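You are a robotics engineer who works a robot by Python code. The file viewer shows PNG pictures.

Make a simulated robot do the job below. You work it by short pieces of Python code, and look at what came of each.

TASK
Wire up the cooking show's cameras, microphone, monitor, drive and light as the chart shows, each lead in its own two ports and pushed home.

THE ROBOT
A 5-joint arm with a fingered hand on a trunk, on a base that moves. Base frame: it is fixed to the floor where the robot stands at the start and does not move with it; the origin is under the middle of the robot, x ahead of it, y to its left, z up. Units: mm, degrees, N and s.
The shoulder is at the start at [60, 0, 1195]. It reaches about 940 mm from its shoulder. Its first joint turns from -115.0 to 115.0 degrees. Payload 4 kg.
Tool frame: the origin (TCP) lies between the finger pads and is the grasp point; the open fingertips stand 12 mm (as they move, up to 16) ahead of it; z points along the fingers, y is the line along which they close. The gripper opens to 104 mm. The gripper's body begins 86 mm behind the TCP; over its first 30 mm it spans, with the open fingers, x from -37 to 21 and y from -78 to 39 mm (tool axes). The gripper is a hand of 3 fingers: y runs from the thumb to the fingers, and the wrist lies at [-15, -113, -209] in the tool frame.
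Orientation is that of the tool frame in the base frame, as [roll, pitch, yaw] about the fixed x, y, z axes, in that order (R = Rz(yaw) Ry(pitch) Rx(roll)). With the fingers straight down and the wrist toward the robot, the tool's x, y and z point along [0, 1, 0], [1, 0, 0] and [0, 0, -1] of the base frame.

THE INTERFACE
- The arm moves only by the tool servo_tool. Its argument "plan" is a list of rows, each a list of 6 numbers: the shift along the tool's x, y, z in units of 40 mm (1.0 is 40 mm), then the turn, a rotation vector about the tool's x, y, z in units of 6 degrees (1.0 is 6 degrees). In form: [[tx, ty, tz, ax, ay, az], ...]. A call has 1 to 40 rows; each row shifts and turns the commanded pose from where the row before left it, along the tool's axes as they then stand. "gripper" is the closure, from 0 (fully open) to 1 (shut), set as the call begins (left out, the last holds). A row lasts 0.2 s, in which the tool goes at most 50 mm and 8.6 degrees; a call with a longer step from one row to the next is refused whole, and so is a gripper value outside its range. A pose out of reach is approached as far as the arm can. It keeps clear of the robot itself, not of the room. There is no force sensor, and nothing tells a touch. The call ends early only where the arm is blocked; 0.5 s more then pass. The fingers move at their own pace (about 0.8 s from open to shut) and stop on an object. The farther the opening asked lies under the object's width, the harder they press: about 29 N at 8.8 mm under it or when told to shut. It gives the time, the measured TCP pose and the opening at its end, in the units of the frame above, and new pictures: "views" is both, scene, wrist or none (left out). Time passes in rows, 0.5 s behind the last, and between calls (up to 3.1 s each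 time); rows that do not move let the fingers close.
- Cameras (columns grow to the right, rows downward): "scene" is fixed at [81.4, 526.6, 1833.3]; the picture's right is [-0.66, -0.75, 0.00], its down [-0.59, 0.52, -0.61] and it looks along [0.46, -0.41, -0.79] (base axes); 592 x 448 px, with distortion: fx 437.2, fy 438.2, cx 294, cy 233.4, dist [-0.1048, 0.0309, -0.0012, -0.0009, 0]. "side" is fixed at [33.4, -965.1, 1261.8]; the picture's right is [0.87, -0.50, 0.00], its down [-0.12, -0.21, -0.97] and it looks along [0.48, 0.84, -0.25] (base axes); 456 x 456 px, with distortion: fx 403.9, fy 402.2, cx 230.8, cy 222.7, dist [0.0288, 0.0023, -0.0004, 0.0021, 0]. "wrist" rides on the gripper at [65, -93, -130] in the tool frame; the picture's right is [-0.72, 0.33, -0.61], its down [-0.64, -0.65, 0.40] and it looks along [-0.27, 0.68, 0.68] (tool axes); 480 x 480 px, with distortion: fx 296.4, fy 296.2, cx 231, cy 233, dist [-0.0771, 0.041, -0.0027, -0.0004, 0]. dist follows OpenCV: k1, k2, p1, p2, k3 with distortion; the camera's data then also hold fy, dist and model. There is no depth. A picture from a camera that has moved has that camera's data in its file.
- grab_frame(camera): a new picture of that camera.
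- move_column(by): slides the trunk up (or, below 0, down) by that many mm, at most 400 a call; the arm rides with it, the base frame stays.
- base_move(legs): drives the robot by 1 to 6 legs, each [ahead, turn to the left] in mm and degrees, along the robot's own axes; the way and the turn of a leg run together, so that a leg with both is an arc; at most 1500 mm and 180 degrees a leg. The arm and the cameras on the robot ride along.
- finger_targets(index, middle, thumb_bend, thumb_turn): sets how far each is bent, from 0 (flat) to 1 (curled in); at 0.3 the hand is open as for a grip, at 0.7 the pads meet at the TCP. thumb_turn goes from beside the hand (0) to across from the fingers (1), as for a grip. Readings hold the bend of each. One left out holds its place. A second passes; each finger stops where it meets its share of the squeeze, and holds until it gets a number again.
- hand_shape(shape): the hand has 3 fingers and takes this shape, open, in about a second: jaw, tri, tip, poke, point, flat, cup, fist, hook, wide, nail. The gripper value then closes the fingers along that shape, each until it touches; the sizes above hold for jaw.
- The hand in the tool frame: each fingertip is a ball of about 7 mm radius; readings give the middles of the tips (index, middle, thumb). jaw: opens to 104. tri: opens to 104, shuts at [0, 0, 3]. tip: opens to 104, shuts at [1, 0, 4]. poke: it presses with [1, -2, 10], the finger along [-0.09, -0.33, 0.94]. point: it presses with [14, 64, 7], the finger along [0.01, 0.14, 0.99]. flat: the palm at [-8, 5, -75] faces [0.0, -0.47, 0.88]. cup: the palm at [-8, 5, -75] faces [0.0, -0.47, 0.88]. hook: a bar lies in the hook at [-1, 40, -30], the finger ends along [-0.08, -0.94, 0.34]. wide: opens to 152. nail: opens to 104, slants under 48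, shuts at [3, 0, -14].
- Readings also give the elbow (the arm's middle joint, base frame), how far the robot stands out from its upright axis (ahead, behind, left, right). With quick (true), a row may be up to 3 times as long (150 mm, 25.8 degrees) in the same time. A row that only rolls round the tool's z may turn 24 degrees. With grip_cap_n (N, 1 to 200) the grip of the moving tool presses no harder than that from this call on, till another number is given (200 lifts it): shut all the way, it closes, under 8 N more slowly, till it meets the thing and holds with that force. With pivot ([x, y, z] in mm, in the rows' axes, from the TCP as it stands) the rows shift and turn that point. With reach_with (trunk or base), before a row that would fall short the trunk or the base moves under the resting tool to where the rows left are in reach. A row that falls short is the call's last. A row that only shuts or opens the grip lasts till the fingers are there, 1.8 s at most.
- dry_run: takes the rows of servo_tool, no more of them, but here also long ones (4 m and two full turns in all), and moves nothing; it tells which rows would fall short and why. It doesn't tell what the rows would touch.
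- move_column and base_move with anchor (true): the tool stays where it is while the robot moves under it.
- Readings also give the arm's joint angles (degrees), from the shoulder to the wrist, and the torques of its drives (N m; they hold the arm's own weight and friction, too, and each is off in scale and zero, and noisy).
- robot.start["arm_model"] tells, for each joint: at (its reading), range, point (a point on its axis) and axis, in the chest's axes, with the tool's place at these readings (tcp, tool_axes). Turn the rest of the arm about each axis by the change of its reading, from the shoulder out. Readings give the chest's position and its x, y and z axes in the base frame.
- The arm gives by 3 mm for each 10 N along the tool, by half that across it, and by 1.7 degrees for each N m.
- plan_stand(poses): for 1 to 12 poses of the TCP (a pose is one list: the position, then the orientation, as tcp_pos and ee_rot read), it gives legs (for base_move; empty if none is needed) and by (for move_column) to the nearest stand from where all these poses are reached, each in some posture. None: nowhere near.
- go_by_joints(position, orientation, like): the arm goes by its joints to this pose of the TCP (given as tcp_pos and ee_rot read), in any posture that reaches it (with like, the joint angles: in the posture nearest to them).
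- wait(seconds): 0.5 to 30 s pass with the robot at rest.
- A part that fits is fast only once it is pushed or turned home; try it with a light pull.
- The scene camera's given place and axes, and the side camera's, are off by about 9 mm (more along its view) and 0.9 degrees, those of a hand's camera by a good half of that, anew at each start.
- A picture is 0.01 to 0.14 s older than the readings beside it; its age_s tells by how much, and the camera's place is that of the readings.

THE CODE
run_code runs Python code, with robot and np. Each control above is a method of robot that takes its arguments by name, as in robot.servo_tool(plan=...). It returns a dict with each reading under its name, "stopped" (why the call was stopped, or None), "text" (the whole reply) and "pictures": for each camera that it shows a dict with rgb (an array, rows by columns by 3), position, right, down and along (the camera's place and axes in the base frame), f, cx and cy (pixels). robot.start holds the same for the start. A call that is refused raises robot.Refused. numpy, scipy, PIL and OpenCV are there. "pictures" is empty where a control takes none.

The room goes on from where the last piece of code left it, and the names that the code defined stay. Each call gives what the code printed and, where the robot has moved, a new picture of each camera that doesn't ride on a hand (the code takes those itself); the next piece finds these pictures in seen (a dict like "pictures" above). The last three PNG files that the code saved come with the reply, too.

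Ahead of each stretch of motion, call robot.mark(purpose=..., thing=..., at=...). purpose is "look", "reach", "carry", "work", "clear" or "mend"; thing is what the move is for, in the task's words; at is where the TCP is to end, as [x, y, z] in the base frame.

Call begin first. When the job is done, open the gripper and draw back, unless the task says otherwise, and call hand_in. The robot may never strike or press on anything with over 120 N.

Request:
begin()

```text
The code runs in /workdir/runs/start0.
time: 0.0
tcp_pos: [180.1, 366.6, 1202.6]
ee_rot: [-180.0, -0.4, 159.1]
gripper_width: 103.5
shape: jaw
bend: [0.3, 0.3, 0.3, 0.97]
fingertips: [[6.3, 58.5, 2.2], [-10.7, 59.3, 4.2], [0.5, -58.3, 2.3]]
joint angles: [-69.5, -17.3, 0.0, 132.7, 0.0, 27.6, 0.7]
joint torques: [-0.31, -4.24, 0.21, -7.92, 0.01, -0.65, 0.13]
elbow: [36.5, -61.6, 1528.5]
trunk travel left (down, up): [-708.0, 282.0]
robot x, y, heading: [1.7, 2.2, 0.1]
stands out: [286.0, 286.0, 436.0, 326.0]
chest position: [0.5, 0.4, 1194.9]
chest axes: [[1.0, 0.0, 0.0], [0.0, 1.0, -0.0001], [0.0, 0.0001, 1.0]]
at 0 s; pictures: scene, side
```

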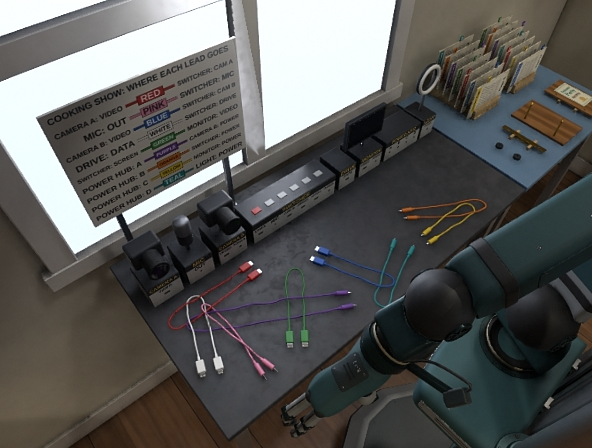

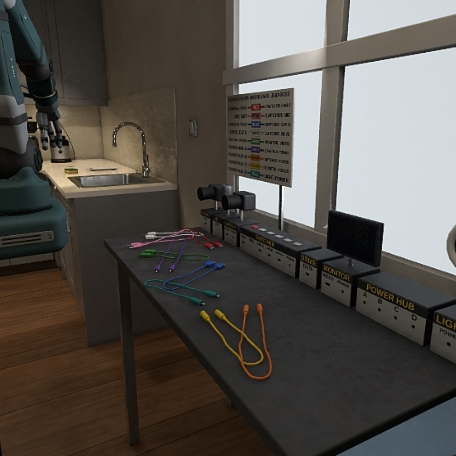

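```python
import numpy as np, cv2
from PIL import Image
print(robot.start.keys())
for k,v in robot.start.items():
    if k!='pictures': print(k,v)
for k,p in robot.start['pictures'].items():
    print(k,{a:b for a,b in p.items() if a!='rgb'})
def up(rgb,box,s,name):
    im=Image.fromarray(rgb).crop(box); im=im.resize((int(im.width*s),int(im.height*s)),Image.LANCZOS); im.save(name)
sc=robot.start['pictures']['scene']['rgb']; sd=robot.start['pictures']['side']['rgb']
up(sc,(20,20,270,240),5,'a.png')
up(sc,(100,60,520,400),3,'b.png')
up(sd,(100,80,456,400),4,'c.png')
```

```text
dict_keys(['stopped', 'text', 'time', 'tcp_pos', 'ee_rot', 'gripper_width', 'shape', 'bend', 'fingertips', 'joint angles', 'joint torques', 'elbow', 'trunk travel left (down, up)', 'robot x, y, heading', 'stands out', 'chest position', 'chest axes', 'pictures', 'arm_model'])
stopped None
text time: 0.0
tcp_pos: [180.1, 366.6, 1202.6]
ee_rot: [-180.0, -0.4, 159.1]
gripper_width: 103.5
shape: jaw
bend: [0.3, 0.3, 0.3, 0.97]
fingertips: [[6.3, 58.5, 2.2], [-10.7, 59.3, 4.2], [0.5, -58.3, 2.3]]
joint angles: [-69.5, -17.3, 0.0, 132.7, 0.0, 27.6, 0.7]
joint torques: [-0.31, -4.24, 0.21, -7.92, 0.01, -0.65, 0.13]
elbow: [36.5, -61.6, 1528.5]
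trunk travel left (down, up): [-708.0, 282.0]
robot x, y, heading: [1.7, 2.2, 0.1]
stands out: [286.0, 286.0, 436.0, 326.0]
chest position: [0.5, 0.4, 1194.9]
chest axes: [[1.0, 0.0, 0.0], [0.0, 1.0, -0.0001], [0.0, 0.0001, 1.0]]
time 0.0
tcp_pos [180.1, 366.6, 1202.6]
ee_rot [-180.0, -0.4, 159.1]
gripper_width 103.5
shape jaw
bend [0.3, 0.3, 0.3, 0.97]
fingertips [[6.3, 58.5, 2.2], [-10.7, 59.3, 4.2], [0.5, -58.3, 2.3]]
joint angles [-69.5, -17.3, 0.0, 132.7, 0.0, 27.6, 0.7]
joint torques [-0.31, -4.24, 0.21, -7.92, 0.01, -0.65, 0.13]
elbow [36.5, -61.6, 1528.5]
trunk travel left (down, up) [-708.0, 282.0]
robot x, y, heading [1.7, 2.2, 0.1]
stands out [286.0, 286.0, 436.0, 326.0]
chest position [0.5, 0.4, 1194.9]
chest axes [[1.0, 0.0, 0.0], [0.0, 1.0, -0.0001], [0.0, 0.0001, 1.0]]
arm_model {'at': [-69.55, -17.3, 0.0, 132.67, 0.0, 27.64, 0.65], 'range': [[-112.0, 112.0], [-18.0, 155.0], [0.0, 0.0], [2.0, 147.0], [0.0, 0.0], [-115.0, 115.0], [-172.0, 172.0]], 'point': [[60.0, -0.1, -99.9], [60.0, -0.1, 0.1], [49.4, -28.5, 97.3], [37.2, -61.3, 335.2], [78.6, 49.8, 320.3], [154.8, 253.9, 217.0], [169.5, 293.4, 161.1]], 'axis': [[0.0, 0.0001, -1.0], [-0.937, 0.3494, 0.0001], [0.0, 0.0, 0.0], [-0.937, 0.3494, 0.0001], [0.0, 0.0, 0.0], [-0.937, 0.3494, 0.0001], [0.2102, 0.5639, -0.7986]], 'slides': [False, False, False, False, False, False, False], 'tcp': [179.9, 365.8, 7.9], 'tool_axes': [[-0.9337, 0.3579, 0.0069], [0.3579, 0.9338, 0.0], [-0.0065, 0.0024, -1.0]]}
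scene {'position': array([  81.4,  526.6, 1833.3]), 'right': array([-0.6614, -0.75  ,  0.    ]), 'down': array([-0.5921,  0.5221, -0.6138]), 'along': array([ 0.4604, -0.406 , -0.7894]), 'f': 437.2, 'cx': 294.0, 'cy': 233.4, 'fy': 438.2, 'dist': array([-0.1048,  0.0309, -0.0012, -0.0009,  0.    ]), 'model': 'radial', 'age_s': 0.032}
wrist {'position': array([  86.8,  302.2, 1332.8]), 'right': array([0.792 , 0.0448, 0.6089]), 'down': array([ 0.3611, -0.8386, -0.4078]), 'along': array([ 0.4924,  0.5429, -0.6803]), 'f': 296.4, 'cx': 231.0, 'cy': 233.0, 'fy': 296.2, 'dist': array([-0.0771,  0.041 , -0.0027, -0.0004,  0.    ]), 'model': 'radial', 'age_s': 0.04}
side {'position': array([  33.4, -965.1, 1261.8]), 'right': array([ 0.8664, -0.4993,  0.    ]), 'down': array([-0.1224, -0.2124, -0.9695]), 'along': array([ 0.484 ,  0.84  , -0.2452]), 'f': 403.9, 'cx': 230.8, 'cy': 222.7, 'fy': 402.2, 'dist': array([ 0.0288,  0.0023, -0.0004,  0.0021,  0.    ]), 'model': 'radial', 'age_s': 0.052}
at 0 s; pictures: a.png, b.png, c.png
```

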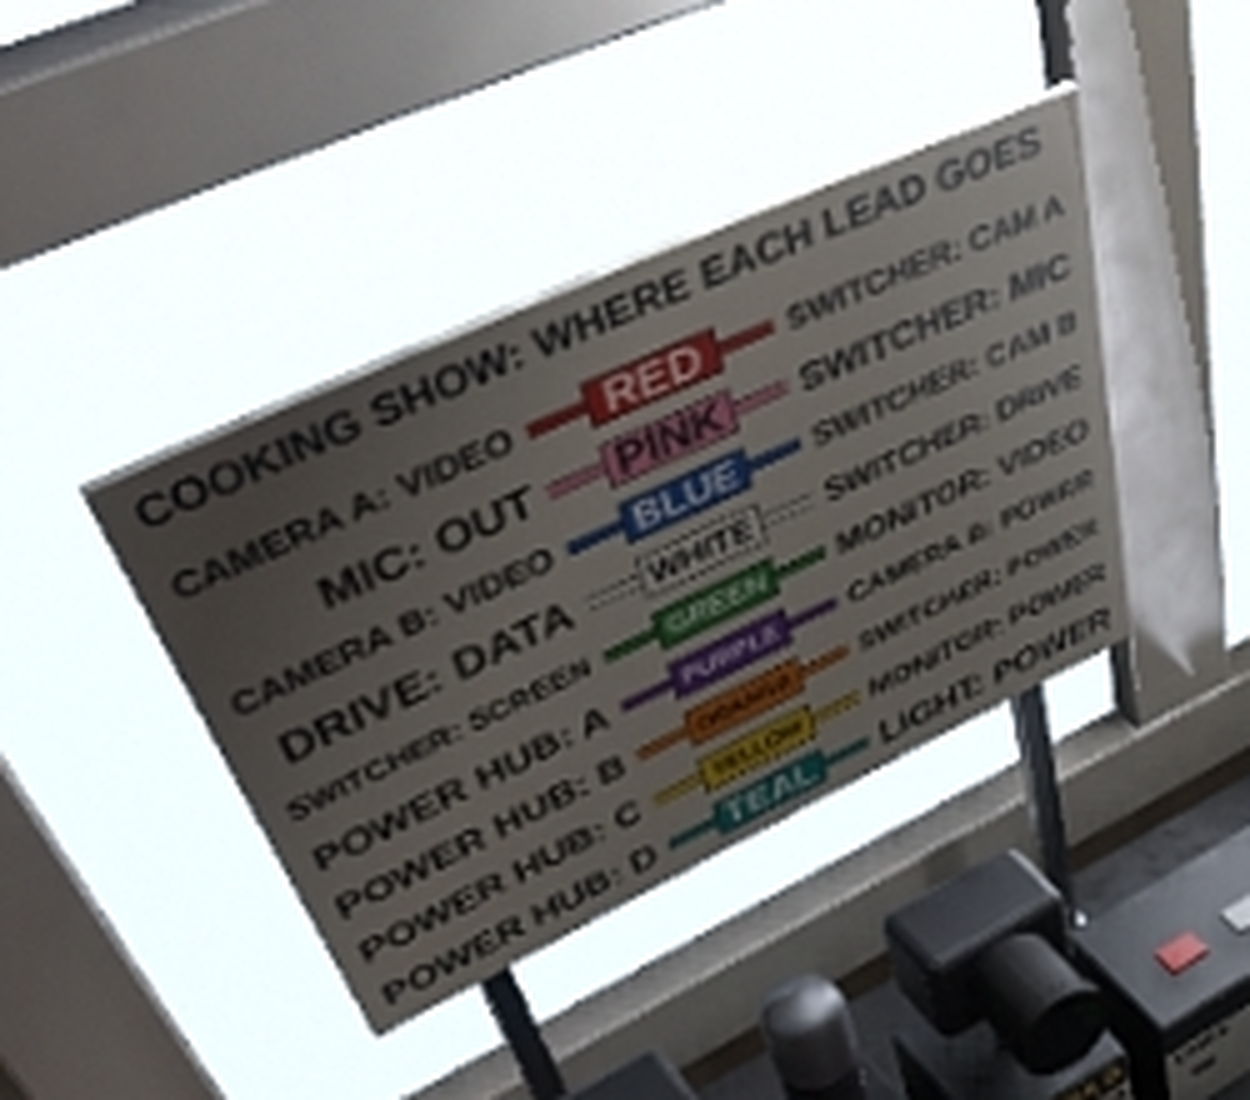

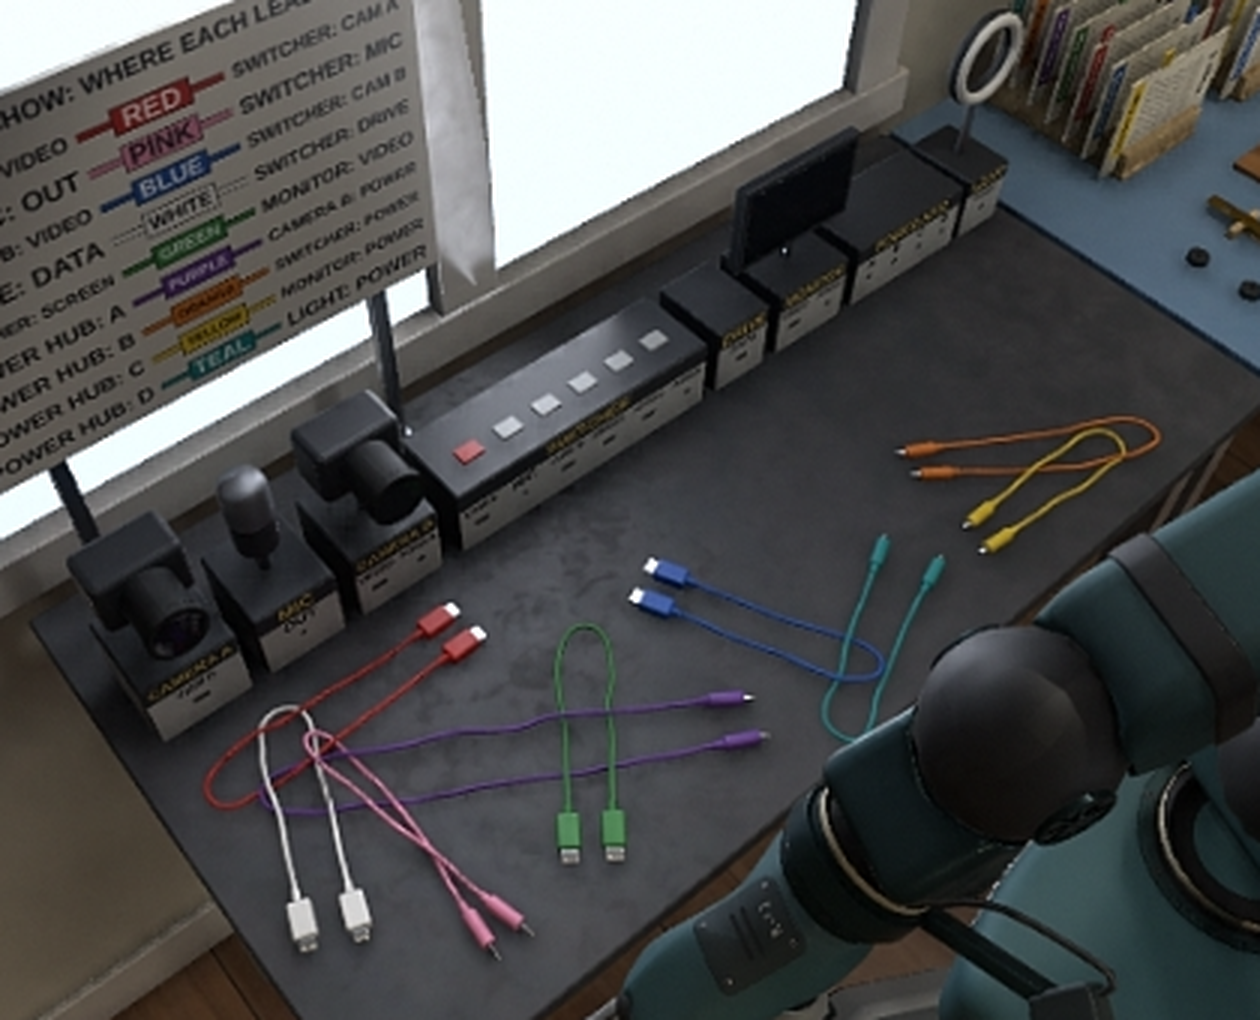

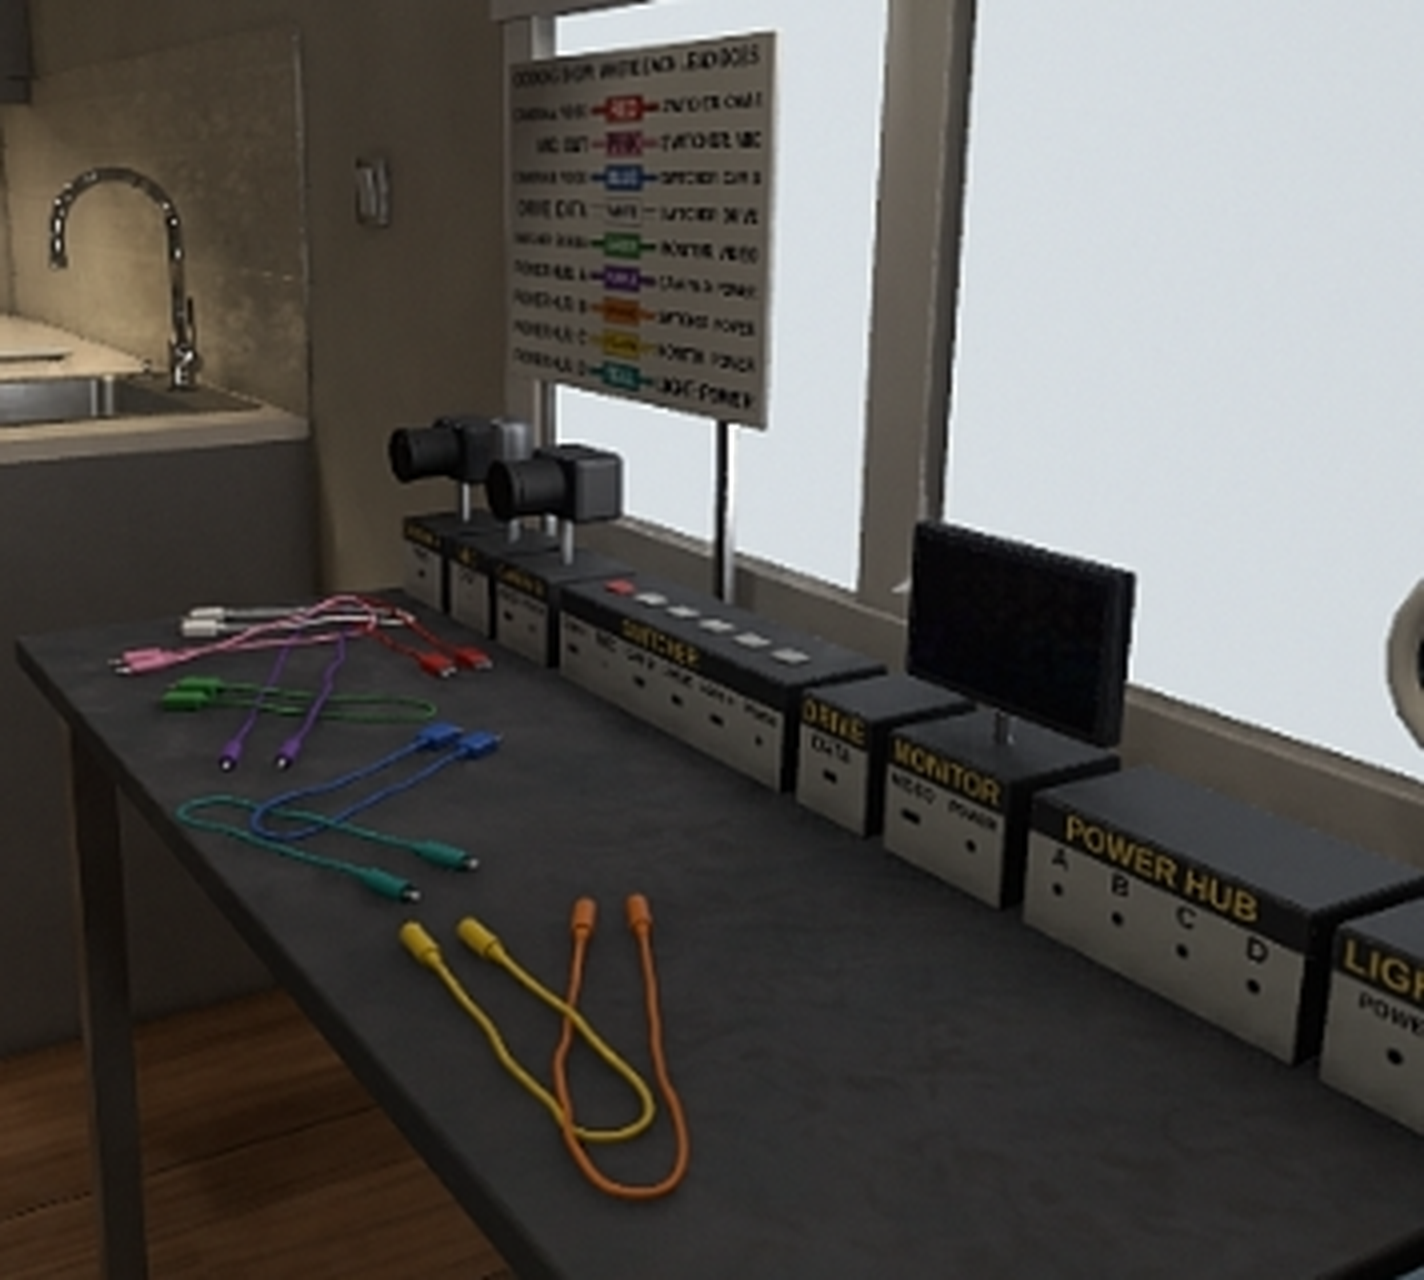

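```python
from scipy.spatial.transform import Rotation as Rot
def grab(cam,n=1):
    acc=None
    for i in range(n):
        r=robot.grab_frame(camera=cam); p=r['pictures'][cam]
        acc=p['rgb'].astype(float) if acc is None else acc+p['rgb']
    p=dict(p); p['rgb']=np.clip(acc/n,0,255).round().astype(np.uint8); p['f32']=acc/n; p['r']=r
    return p
def K(p): return np.array([[p['f'],0,p['cx']],[0,p['fy'],p['cy']],[0,0,1.]])
def Rc(p):
    M=np.array([p['right'],p['down'],p['along']],float).T
    U,_,Vt=np.linalg.svd(M); return U@Vt
def ray(p,uv):
    x=cv2.undistortPointsIter(np.array([[uv]],float),K(p),np.array(p['dist'],float),None,None,(3,50,1e-9))[0,0]
    d=Rc(p)@np.array([x[0],x[1],1]); return np.array(p['position'],float),d/np.linalg.norm(d)
def proj(p,X):
    X=np.atleast_2d(X).astype(float); Xc=(X-p['position'])@Rc(p)
    uv,_=cv2.projectPoints(Xc,np.zeros(3),np.zeros(3),K(p),np.array(p['dist'],float)); return uv[:,0].squeeze()
def tri(obs):
    A=np.zeros((3,3));b=np.zeros(3);rs=[ray(p,uv) for p,uv in obs]
    for o,d in rs:
        M=np.eye(3)-np.outer(d,d);A+=M;b+=M@o
    X=np.linalg.solve(A,b)
    return X,[np.linalg.norm(np.cross(X-o,d)) for o,d in rs]
def onz(p,uv,z):
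    o,d=ray(p,uv); return o+d*(z-o[2])/d[2]
def onx(p,uv,x):
    o,d=ray(p,uv); return o+d*(x-o[0])/d[0]
np.set_printoptions(precision=2,suppress=True,linewidth=150)
S0=grab('scene',8); D0=grab('side',8); W0=grab('wrist',4)
print(S0['r']['time'],W0['r']['time'])
def B(u,v): return (100+(u+.5)/3-.5,60+(v+.5)/3-.5)
def C(u,v): return (100+(u+.5)/4-.5,80+(v+.5)/4-.5)
pairs={'redbtn':(B(469,452),C(620,587)),'btn6':(B(654,340),C(790,656)),'hubA':(B(870,276),C(1057,889)),'drive':(B(741,357),C(830,776)),'monV':(B(795,324),C(911,817)),
'camA':(B(203,696),C(421,574)),'swCamA':(B(482,519),C(572,649)),'or1':(B(920,450),C(638,910)),'or2':(B(938,472),C(583,914)),'ye1':(B(982,512),C(478,936)),'ye2':(B(998,541),C(420,942)),
'pu1':(B(725,699),C(290,750)),'pu2':(B(740,740),C(233,751)),'te1':(B(880,553),C(442,855)),'te2':(B(934,572),C(385,884)),'bl1':(B(672,573),C(478,743)),'gr':(B(613,828),C(183,702)),'corner':((228,439),C(17,640))}
for k,(a,b) in pairs.items(): print(k,*tri([(S0,a),(D0,b)]))
up(W0['rgb'],(0,0,480,480),2,'a.png')
g=lambda im,gm=0.6:(255*(im/255.)**gm).astype(np.uint8)
up(g(S0['f32']),(130,160,350,320),6,'b.png')
up(g(D0['f32']),(190,190,456,370),5,'c.png')
```

```text
Traceback (most recent call last):
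  File "code2", line 32, in <module>
    print(S0['r']['time'],W0['r']['time'])
          ~~~~~~~^^^^^^^^
KeyError: 'time'
at 0 s; pictures: none, as the robot has not moved
```

```python
print(S0['r'].keys(), S0['r']['text'])
def B(u,v): return (100+(u+.5)/3-.5,60+(v+.5)/3-.5)
def C(u,v): return (100+(u+.5)/4-.5,80+(v+.5)/4-.5)
pairs={'redbtn':(B(469,452),C(620,587)),'btn6':(B(654,340),C(790,656)),'hubA':(B(870,276),C(1057,889)),'drive':(B(741,357),C(830,776)),'monV':(B(795,324),C(911,817)),
'camA':(B(203,696),C(421,574)),'swCamA':(B(482,519),C(572,649)),'or1':(B(920,450),C(638,910)),'or2':(B(938,472),C(583,914)),'ye1':(B(982,512),C(478,936)),'ye2':(B(998,541),C(420,942)),
'pu1':(B(725,699),C(290,750)),'pu2':(B(740,740),C(233,751)),'te1':(B(880,553),C(442,855)),'te2':(B(934,572),C(385,884)),'bl1':(B(672,573),C(478,743)),'gr':(B(613,828),C(183,702)),'corner':((228,439),C(17,640))}
for k,(a,b) in pairs.items(): print(k,*tri([(S0,a),(D0,b)]))
up(W0['rgb'],(0,0,480,480),2,'a.png')
g=lambda im,gm=0.6:(255*(im/255.)**gm).astype(np.uint8)
up(g(S0['f32']),(130,160,350,320),6,'b.png')
up(g(D0['f32']),(190,190,456,370),5,'c.png')
```

```text
dict_keys(['stopped', 'text', 'taken', 'pictures']) taken
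redbtn [732.18  89.61 931.89] [np.float64(2.530730081789401), np.float64(2.5307300817893226)]
btn6 [ 724.92 -133.71  934.15] [np.float64(2.137558396460228), np.float64(2.1375583964605465)]
hubA [ 679.17 -414.62  885.13] [np.float64(0.9919549182187456), np.float64(0.9919549182188424)]
drive [ 686.86 -222.51  882.61] [np.float64(0.9887550000469592), np.float64(0.9887550000467351)]
monV [ 683.25 -299.55  883.29] [np.float64(0.7855513690205509), np.float64(0.7855513690202448)]
camA [707.   400.17 877.83] [np.float64(3.1976876299287227), np.float64(3.19768762992869)]
swCamA [697.52 106.07 880.35] [np.float64(2.7309299620383554), np.float64(2.7309299620384757)]
or1 [ 496.77 -284.    859.7 ] [np.float64(1.4138872704583738), np.float64(1.4138872704583878)]
or2 [ 466.58 -274.63  860.56] [np.float64(1.6026942062263012), np.float64(1.6026942062262772)]
ye1 [ 405.85 -267.37  860.06] [np.float64(0.6885739934027016), np.float64(0.6885739934025843)]
ye2 [ 376.38 -254.04  857.32] [np.float64(2.1880936275847698), np.float64(2.18809362758479)]
pu1 [428.57  59.08 855.41] [np.float64(1.8840460434130513), np.float64(1.884046043412964)]
pu2 [392.46  77.63 855.33] [np.float64(2.163405027652666), np.float64(2.1634050276527144)]
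te1 [ 440.24 -158.35  856.99] [np.float64(0.46502635280189303), np.float64(0.4650263528020404)]
te2 [ 392.48 -179.13  857.55] [np.float64(0.6572885224385635), np.float64(0.6572885224382276)]
bl1 [552.17   2.83 856.8 ] [np.float64(0.155552786749885), np.float64(0.1555527867501611)]
gr [402.38 210.9  852.45] [np.float64(0.5058918493382086), np.float64(0.5058918493382837)]
corner [336.88 491.27 839.91] [np.float64(1.5194152011514792), np.float64(1.5194152011515007)]
at 0 s; pictures: a.png, b.png, c.png
```

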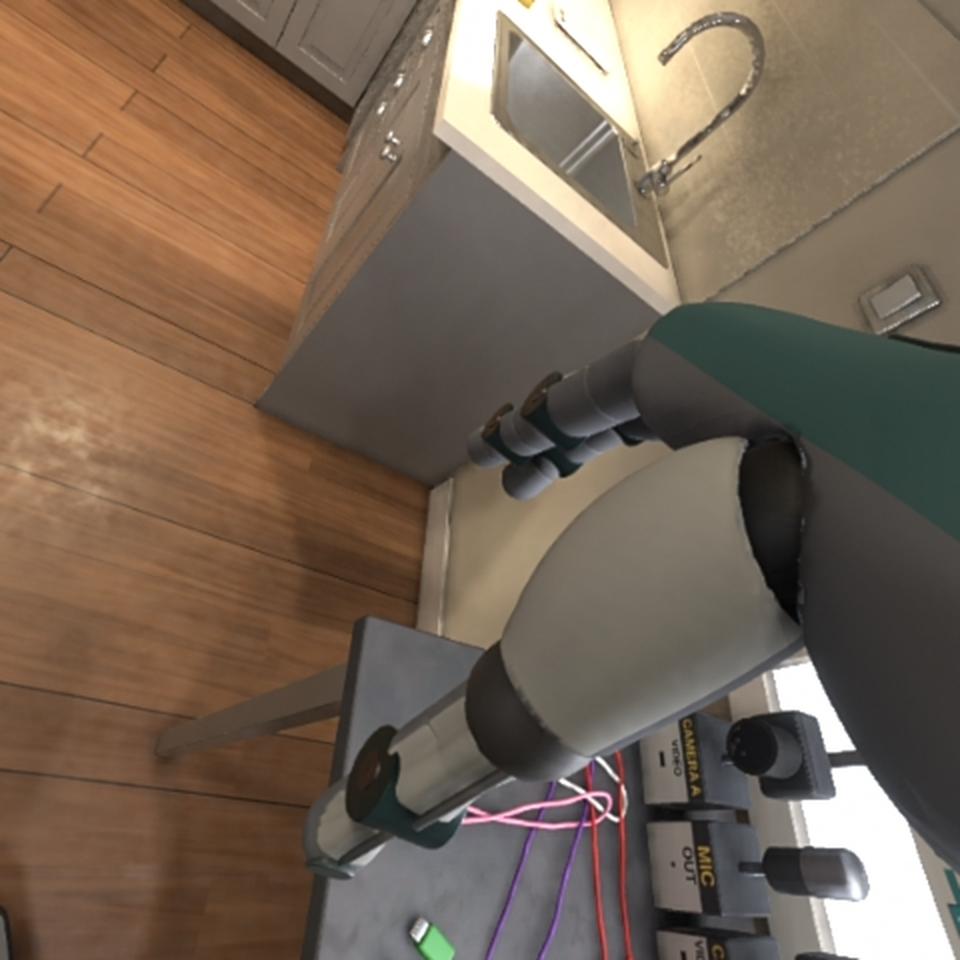

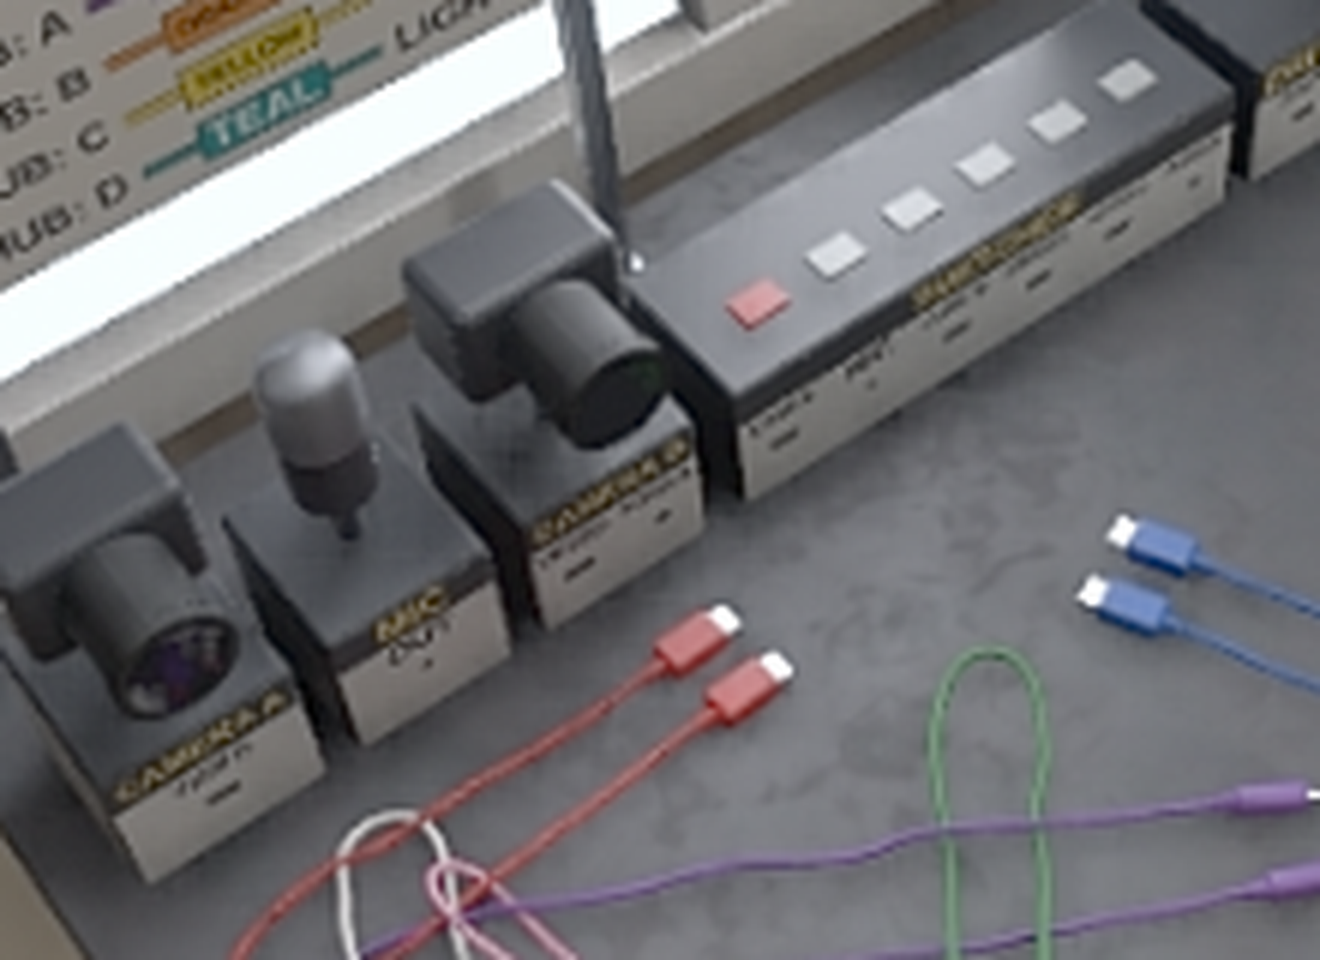

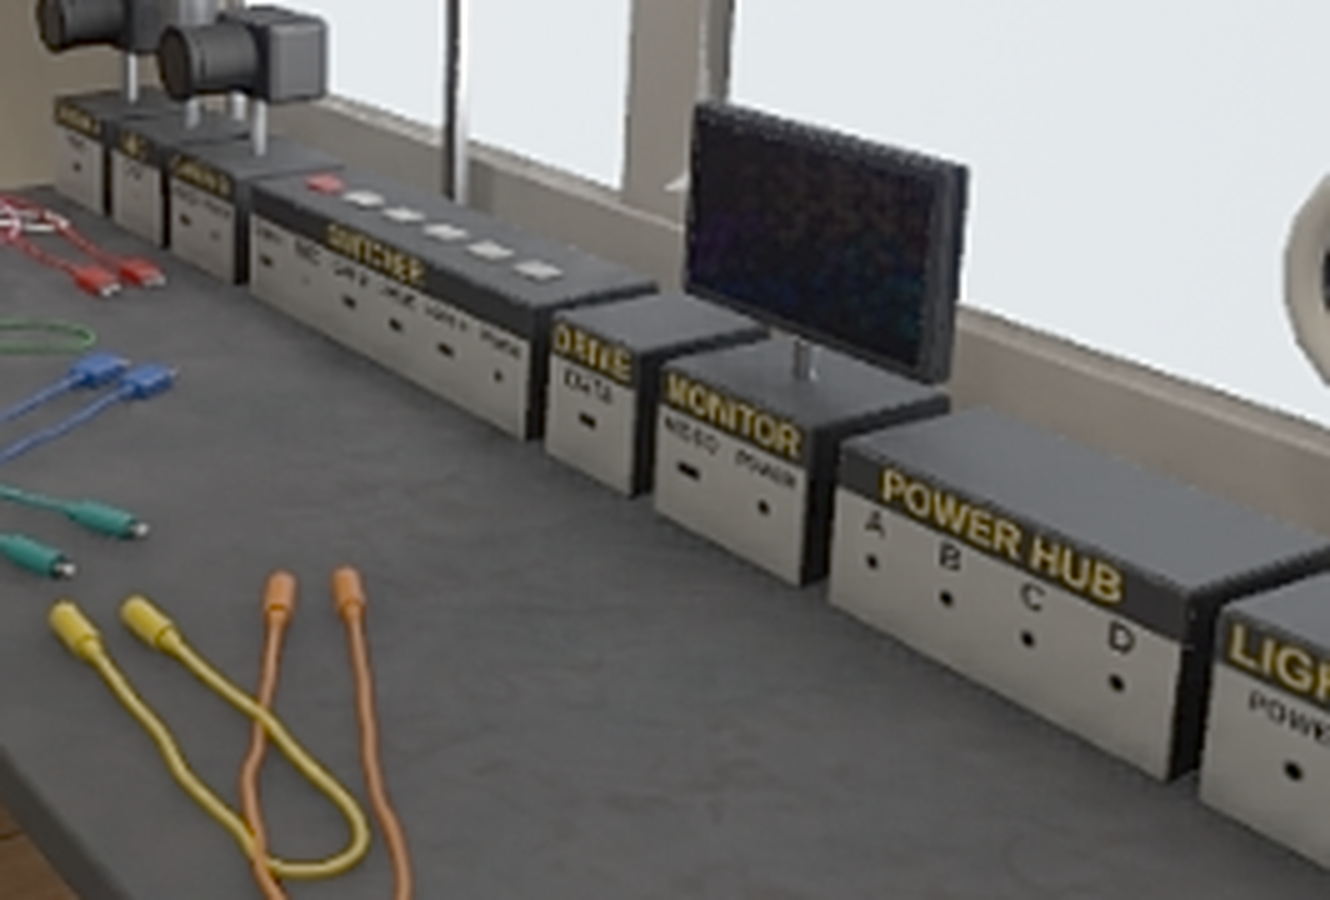

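```python
def ortho(p,O,ex,ey,W,H,s,img=None):
    u,v=np.meshgrid(np.arange(int(W*s))/s,np.arange(int(H*s))/s)
    X=np.array(O,float)+u[...,None]*np.array(ex,float)+v[...,None]*np.array(ey,float)
    Xc=(X-p['position'])@Rc(p); z=np.maximum(Xc[...,2],1e-3); x=Xc[...,0]/z;y=Xc[...,1]/z
    k1,k2,p1,p2,k3=p['dist']; r2=x*x+y*y; rad=1+k1*r2+k2*r2*r2
    xd=x*rad+2*p1*x*y+p2*(r2+2*x*x); yd=y*rad+p1*(r2+2*y*y)+2*p2*x*y
    mx=(p['f']*xd+p['cx']).astype(np.float32); my=(p['fy']*yd+p['cy']).astype(np.float32)
    mx[(r2>2.5)|(Xc[...,2]<1)]=-10
    return cv2.remap(p['rgb'] if img is None else img,mx,my,cv2.INTER_CUBIC)
def topmap(p,z,x0,x1,y0,y1,s,name=None,step=50,gm=0.7):
    im=g(ortho(p,[x1,y1,z],[0,-1,0],[-1,0,0],y1-y0,x1-x0,s).astype(float),gm).copy()
    for x in range(int(np.ceil(x0/step))*step,int(x1)+1,step):
        v=int((x1-x)*s); cv2.line(im,(0,v),(8,v),(255,255,0),1); cv2.putText(im,str(x),(10,v+4),0,0.4,(255,255,0),1)
        for y in range(int(np.ceil(y0/step))*step,int(y1)+1,step):
            cv2.circle(im,(int((y1-y)*s),v),1,(0,255,255),-1)
    for y in range(int(np.ceil(y0/step))*step,int(y1)+1,step):
        u=int((y1-y)*s); cv2.line(im,(u,0),(u,8),(255,255,0),1); cv2.putText(im,str(y),(u-12,20),0,0.4,(255,255,0),1)
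    if name: Image.fromarray(im).save(name)
    return im
topmap(S0,855,280,820,-750,550,1.2,'a.png');
up(g(S0['f32']),(260,170,592,448),3.5,'b.png')
up(g(D0['f32']),(0,0,230,456),2.5,'c.png')
print('cabinet', onz(W0,(129,202),0),onz(W0,(214,243),0),onz(W0,(177,54),0),'leg',onz(W0,(81,375),0), onz(D0,(89,346),0),onz(D0,(133,444),0))
```

```text
cabinet [ 368.73 1268.8     0.  ] [ 926.16 1238.15    0.  ] [ 387.92 2886.95    0.  ] leg [373.23 416.82   0.  ] [ 368.01 1249.91    0.  ] [373.69 411.44   0.  ]
at 0 s; pictures: a.png, b.png, c.png
```

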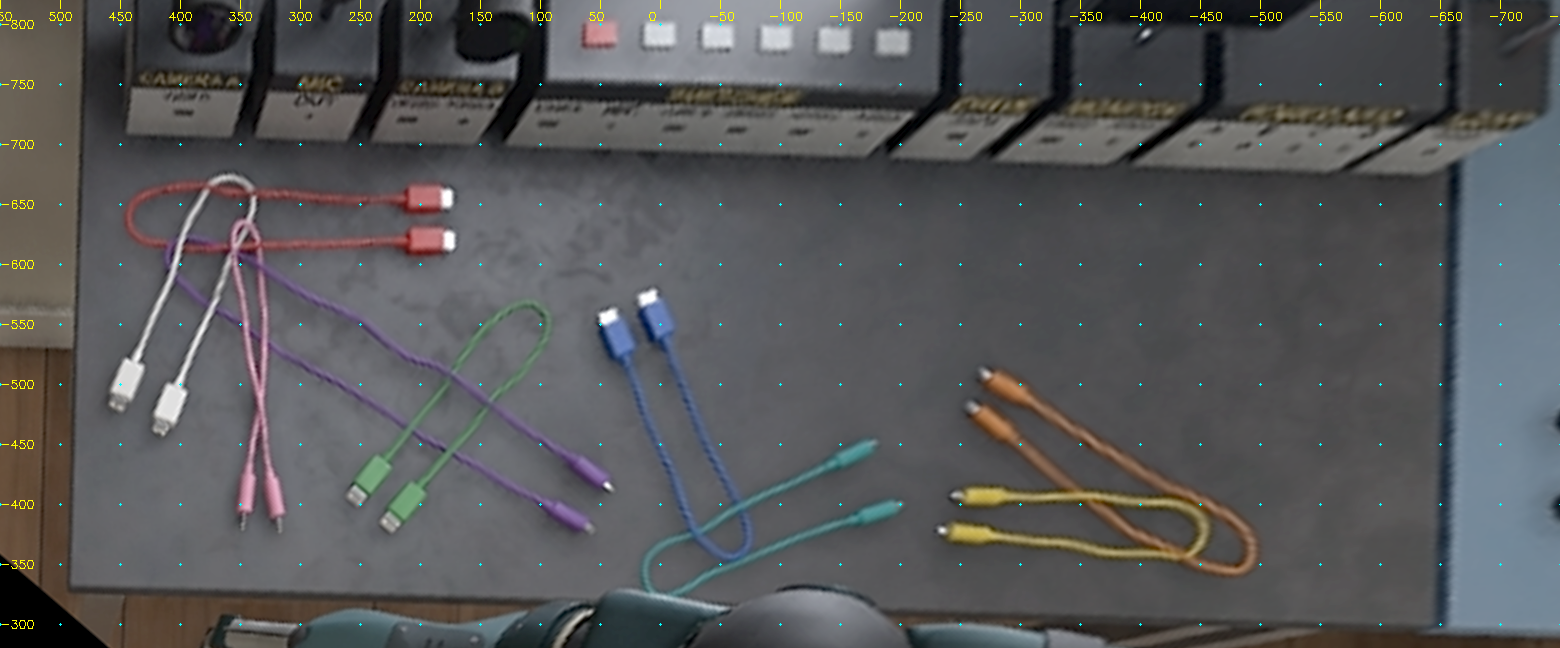

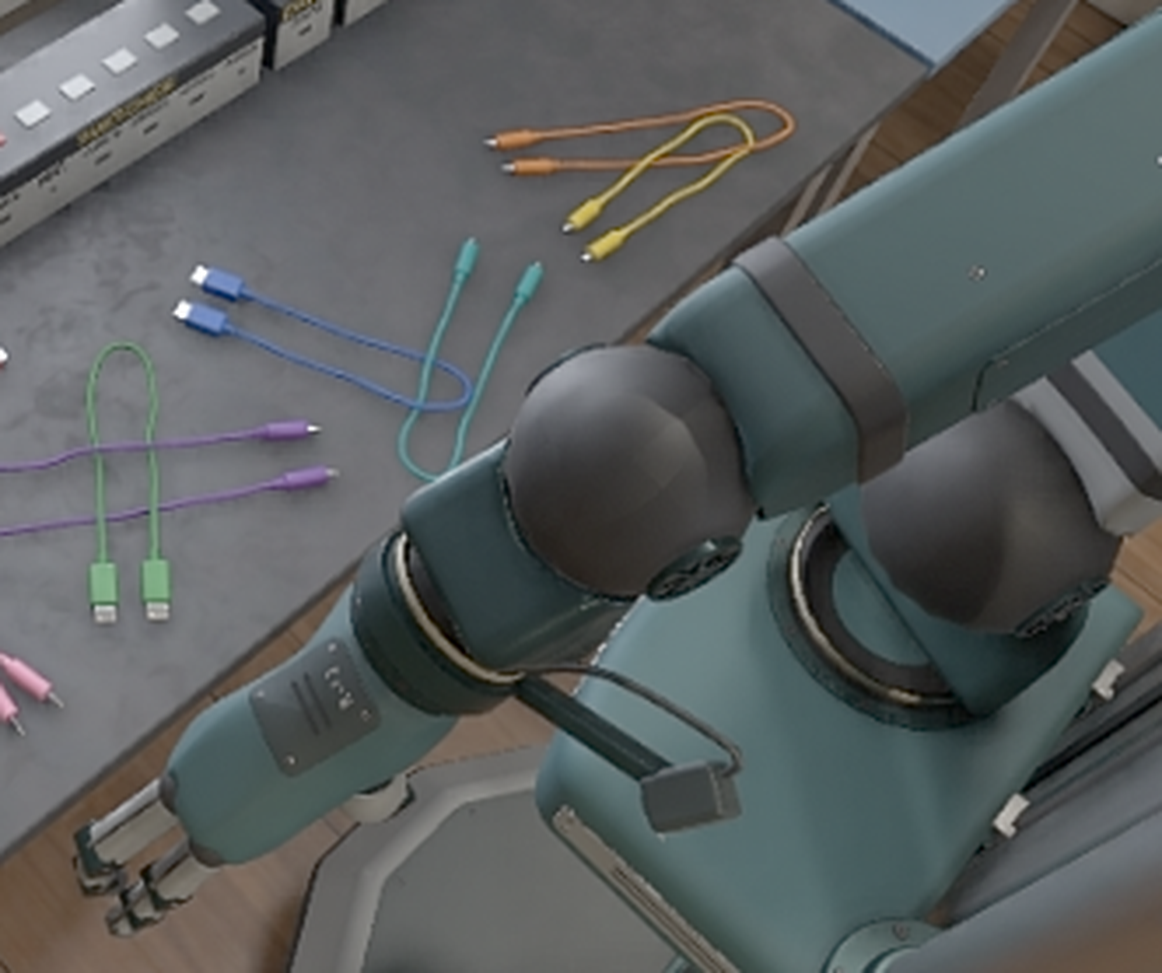

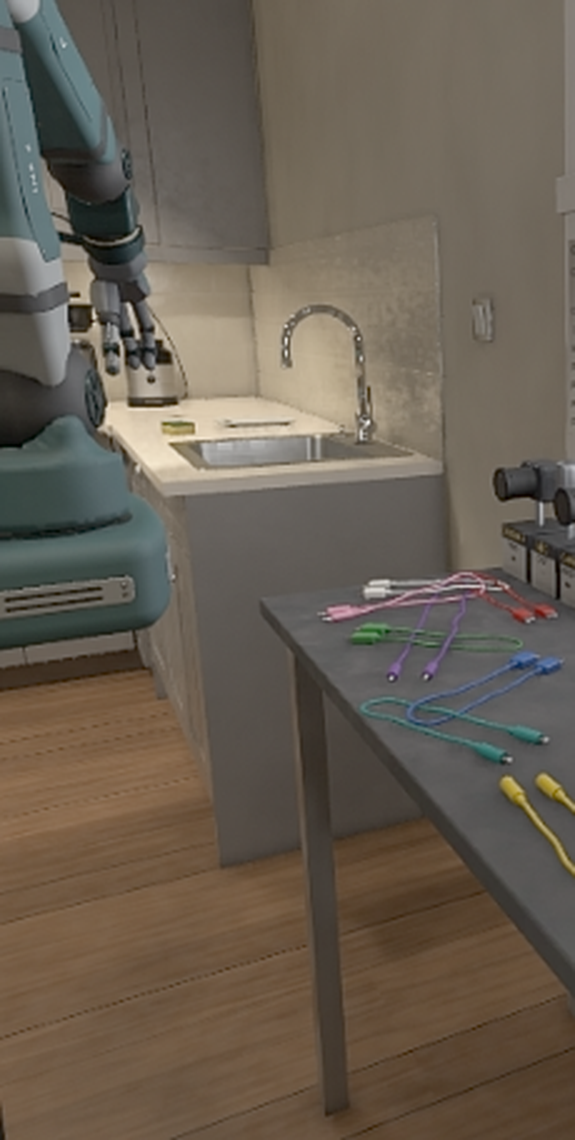

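```python
up(g(S0['f32'],0.5),(300,340,480,448),7,'a.png')
up(g(S0['f32'],0.5),(440,140,592,300),6,'b.png')
W1=g(W0['f32'],0.7); up(W1,(0,280,240,480),4,'c.png')
def Bb(u,v): return (260+(u+.5)/3.5-.5,170+(v+.5)/3.5-.5)
for z in (100,200,300):
    print(z,[onz(S0,Bb(*uv),z)[:2].round() for uv in [(293,960),(318,865),(350,825),(415,770),(545,748)]], onz(W0,(4,456),z)[:2].round())
print('platform',tri([(S0,Bb(560,815)),(D0,(60,235))]))
for uv in [(0,257),(50,252),(67,235),(60,202)]:
    o,d=ray(D0,uv); print(uv,[ (o+d*(y-o[1])/d[1]).round() for y in (-200,-150,150)])
```

```text
100 [array([226., 153.]), array([279.,  62.]), array([286.,   4.]), array([279., -96.]), array([ 194., -226.])] [209. 177.]
200 [array([218., 175.]), array([267.,  89.]), array([274.,  35.]), array([268., -60.]), array([ 188., -183.])] [199. 187.]
300 [array([209., 196.]), array([256., 116.]), array([262.,  65.]), array([256., -24.]), array([ 181., -139.])] [189. 197.]
platform (array([132.6 , 168.93, 962.26]), [np.float64(25.432993305059846), np.float64(25.43299330505991)])
(0, 257) [array([  21., -200., 1035.]), array([  20., -150., 1020.]), array([ 15., 150., 932.])]
(50, 252) [array([  98., -200., 1031.]), array([ 102., -150., 1016.]), array([128., 150., 926.])]
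(67, 235) [array([ 129., -200., 1059.]), array([ 135., -150., 1046.]), array([173., 150., 966.])]
(60, 202) [array([ 123., -200., 1121.]), array([ 129., -150., 1112.]), array([ 165.,  150., 1056.])]
at 0 s; pictures: a.png, b.png, c.png
```

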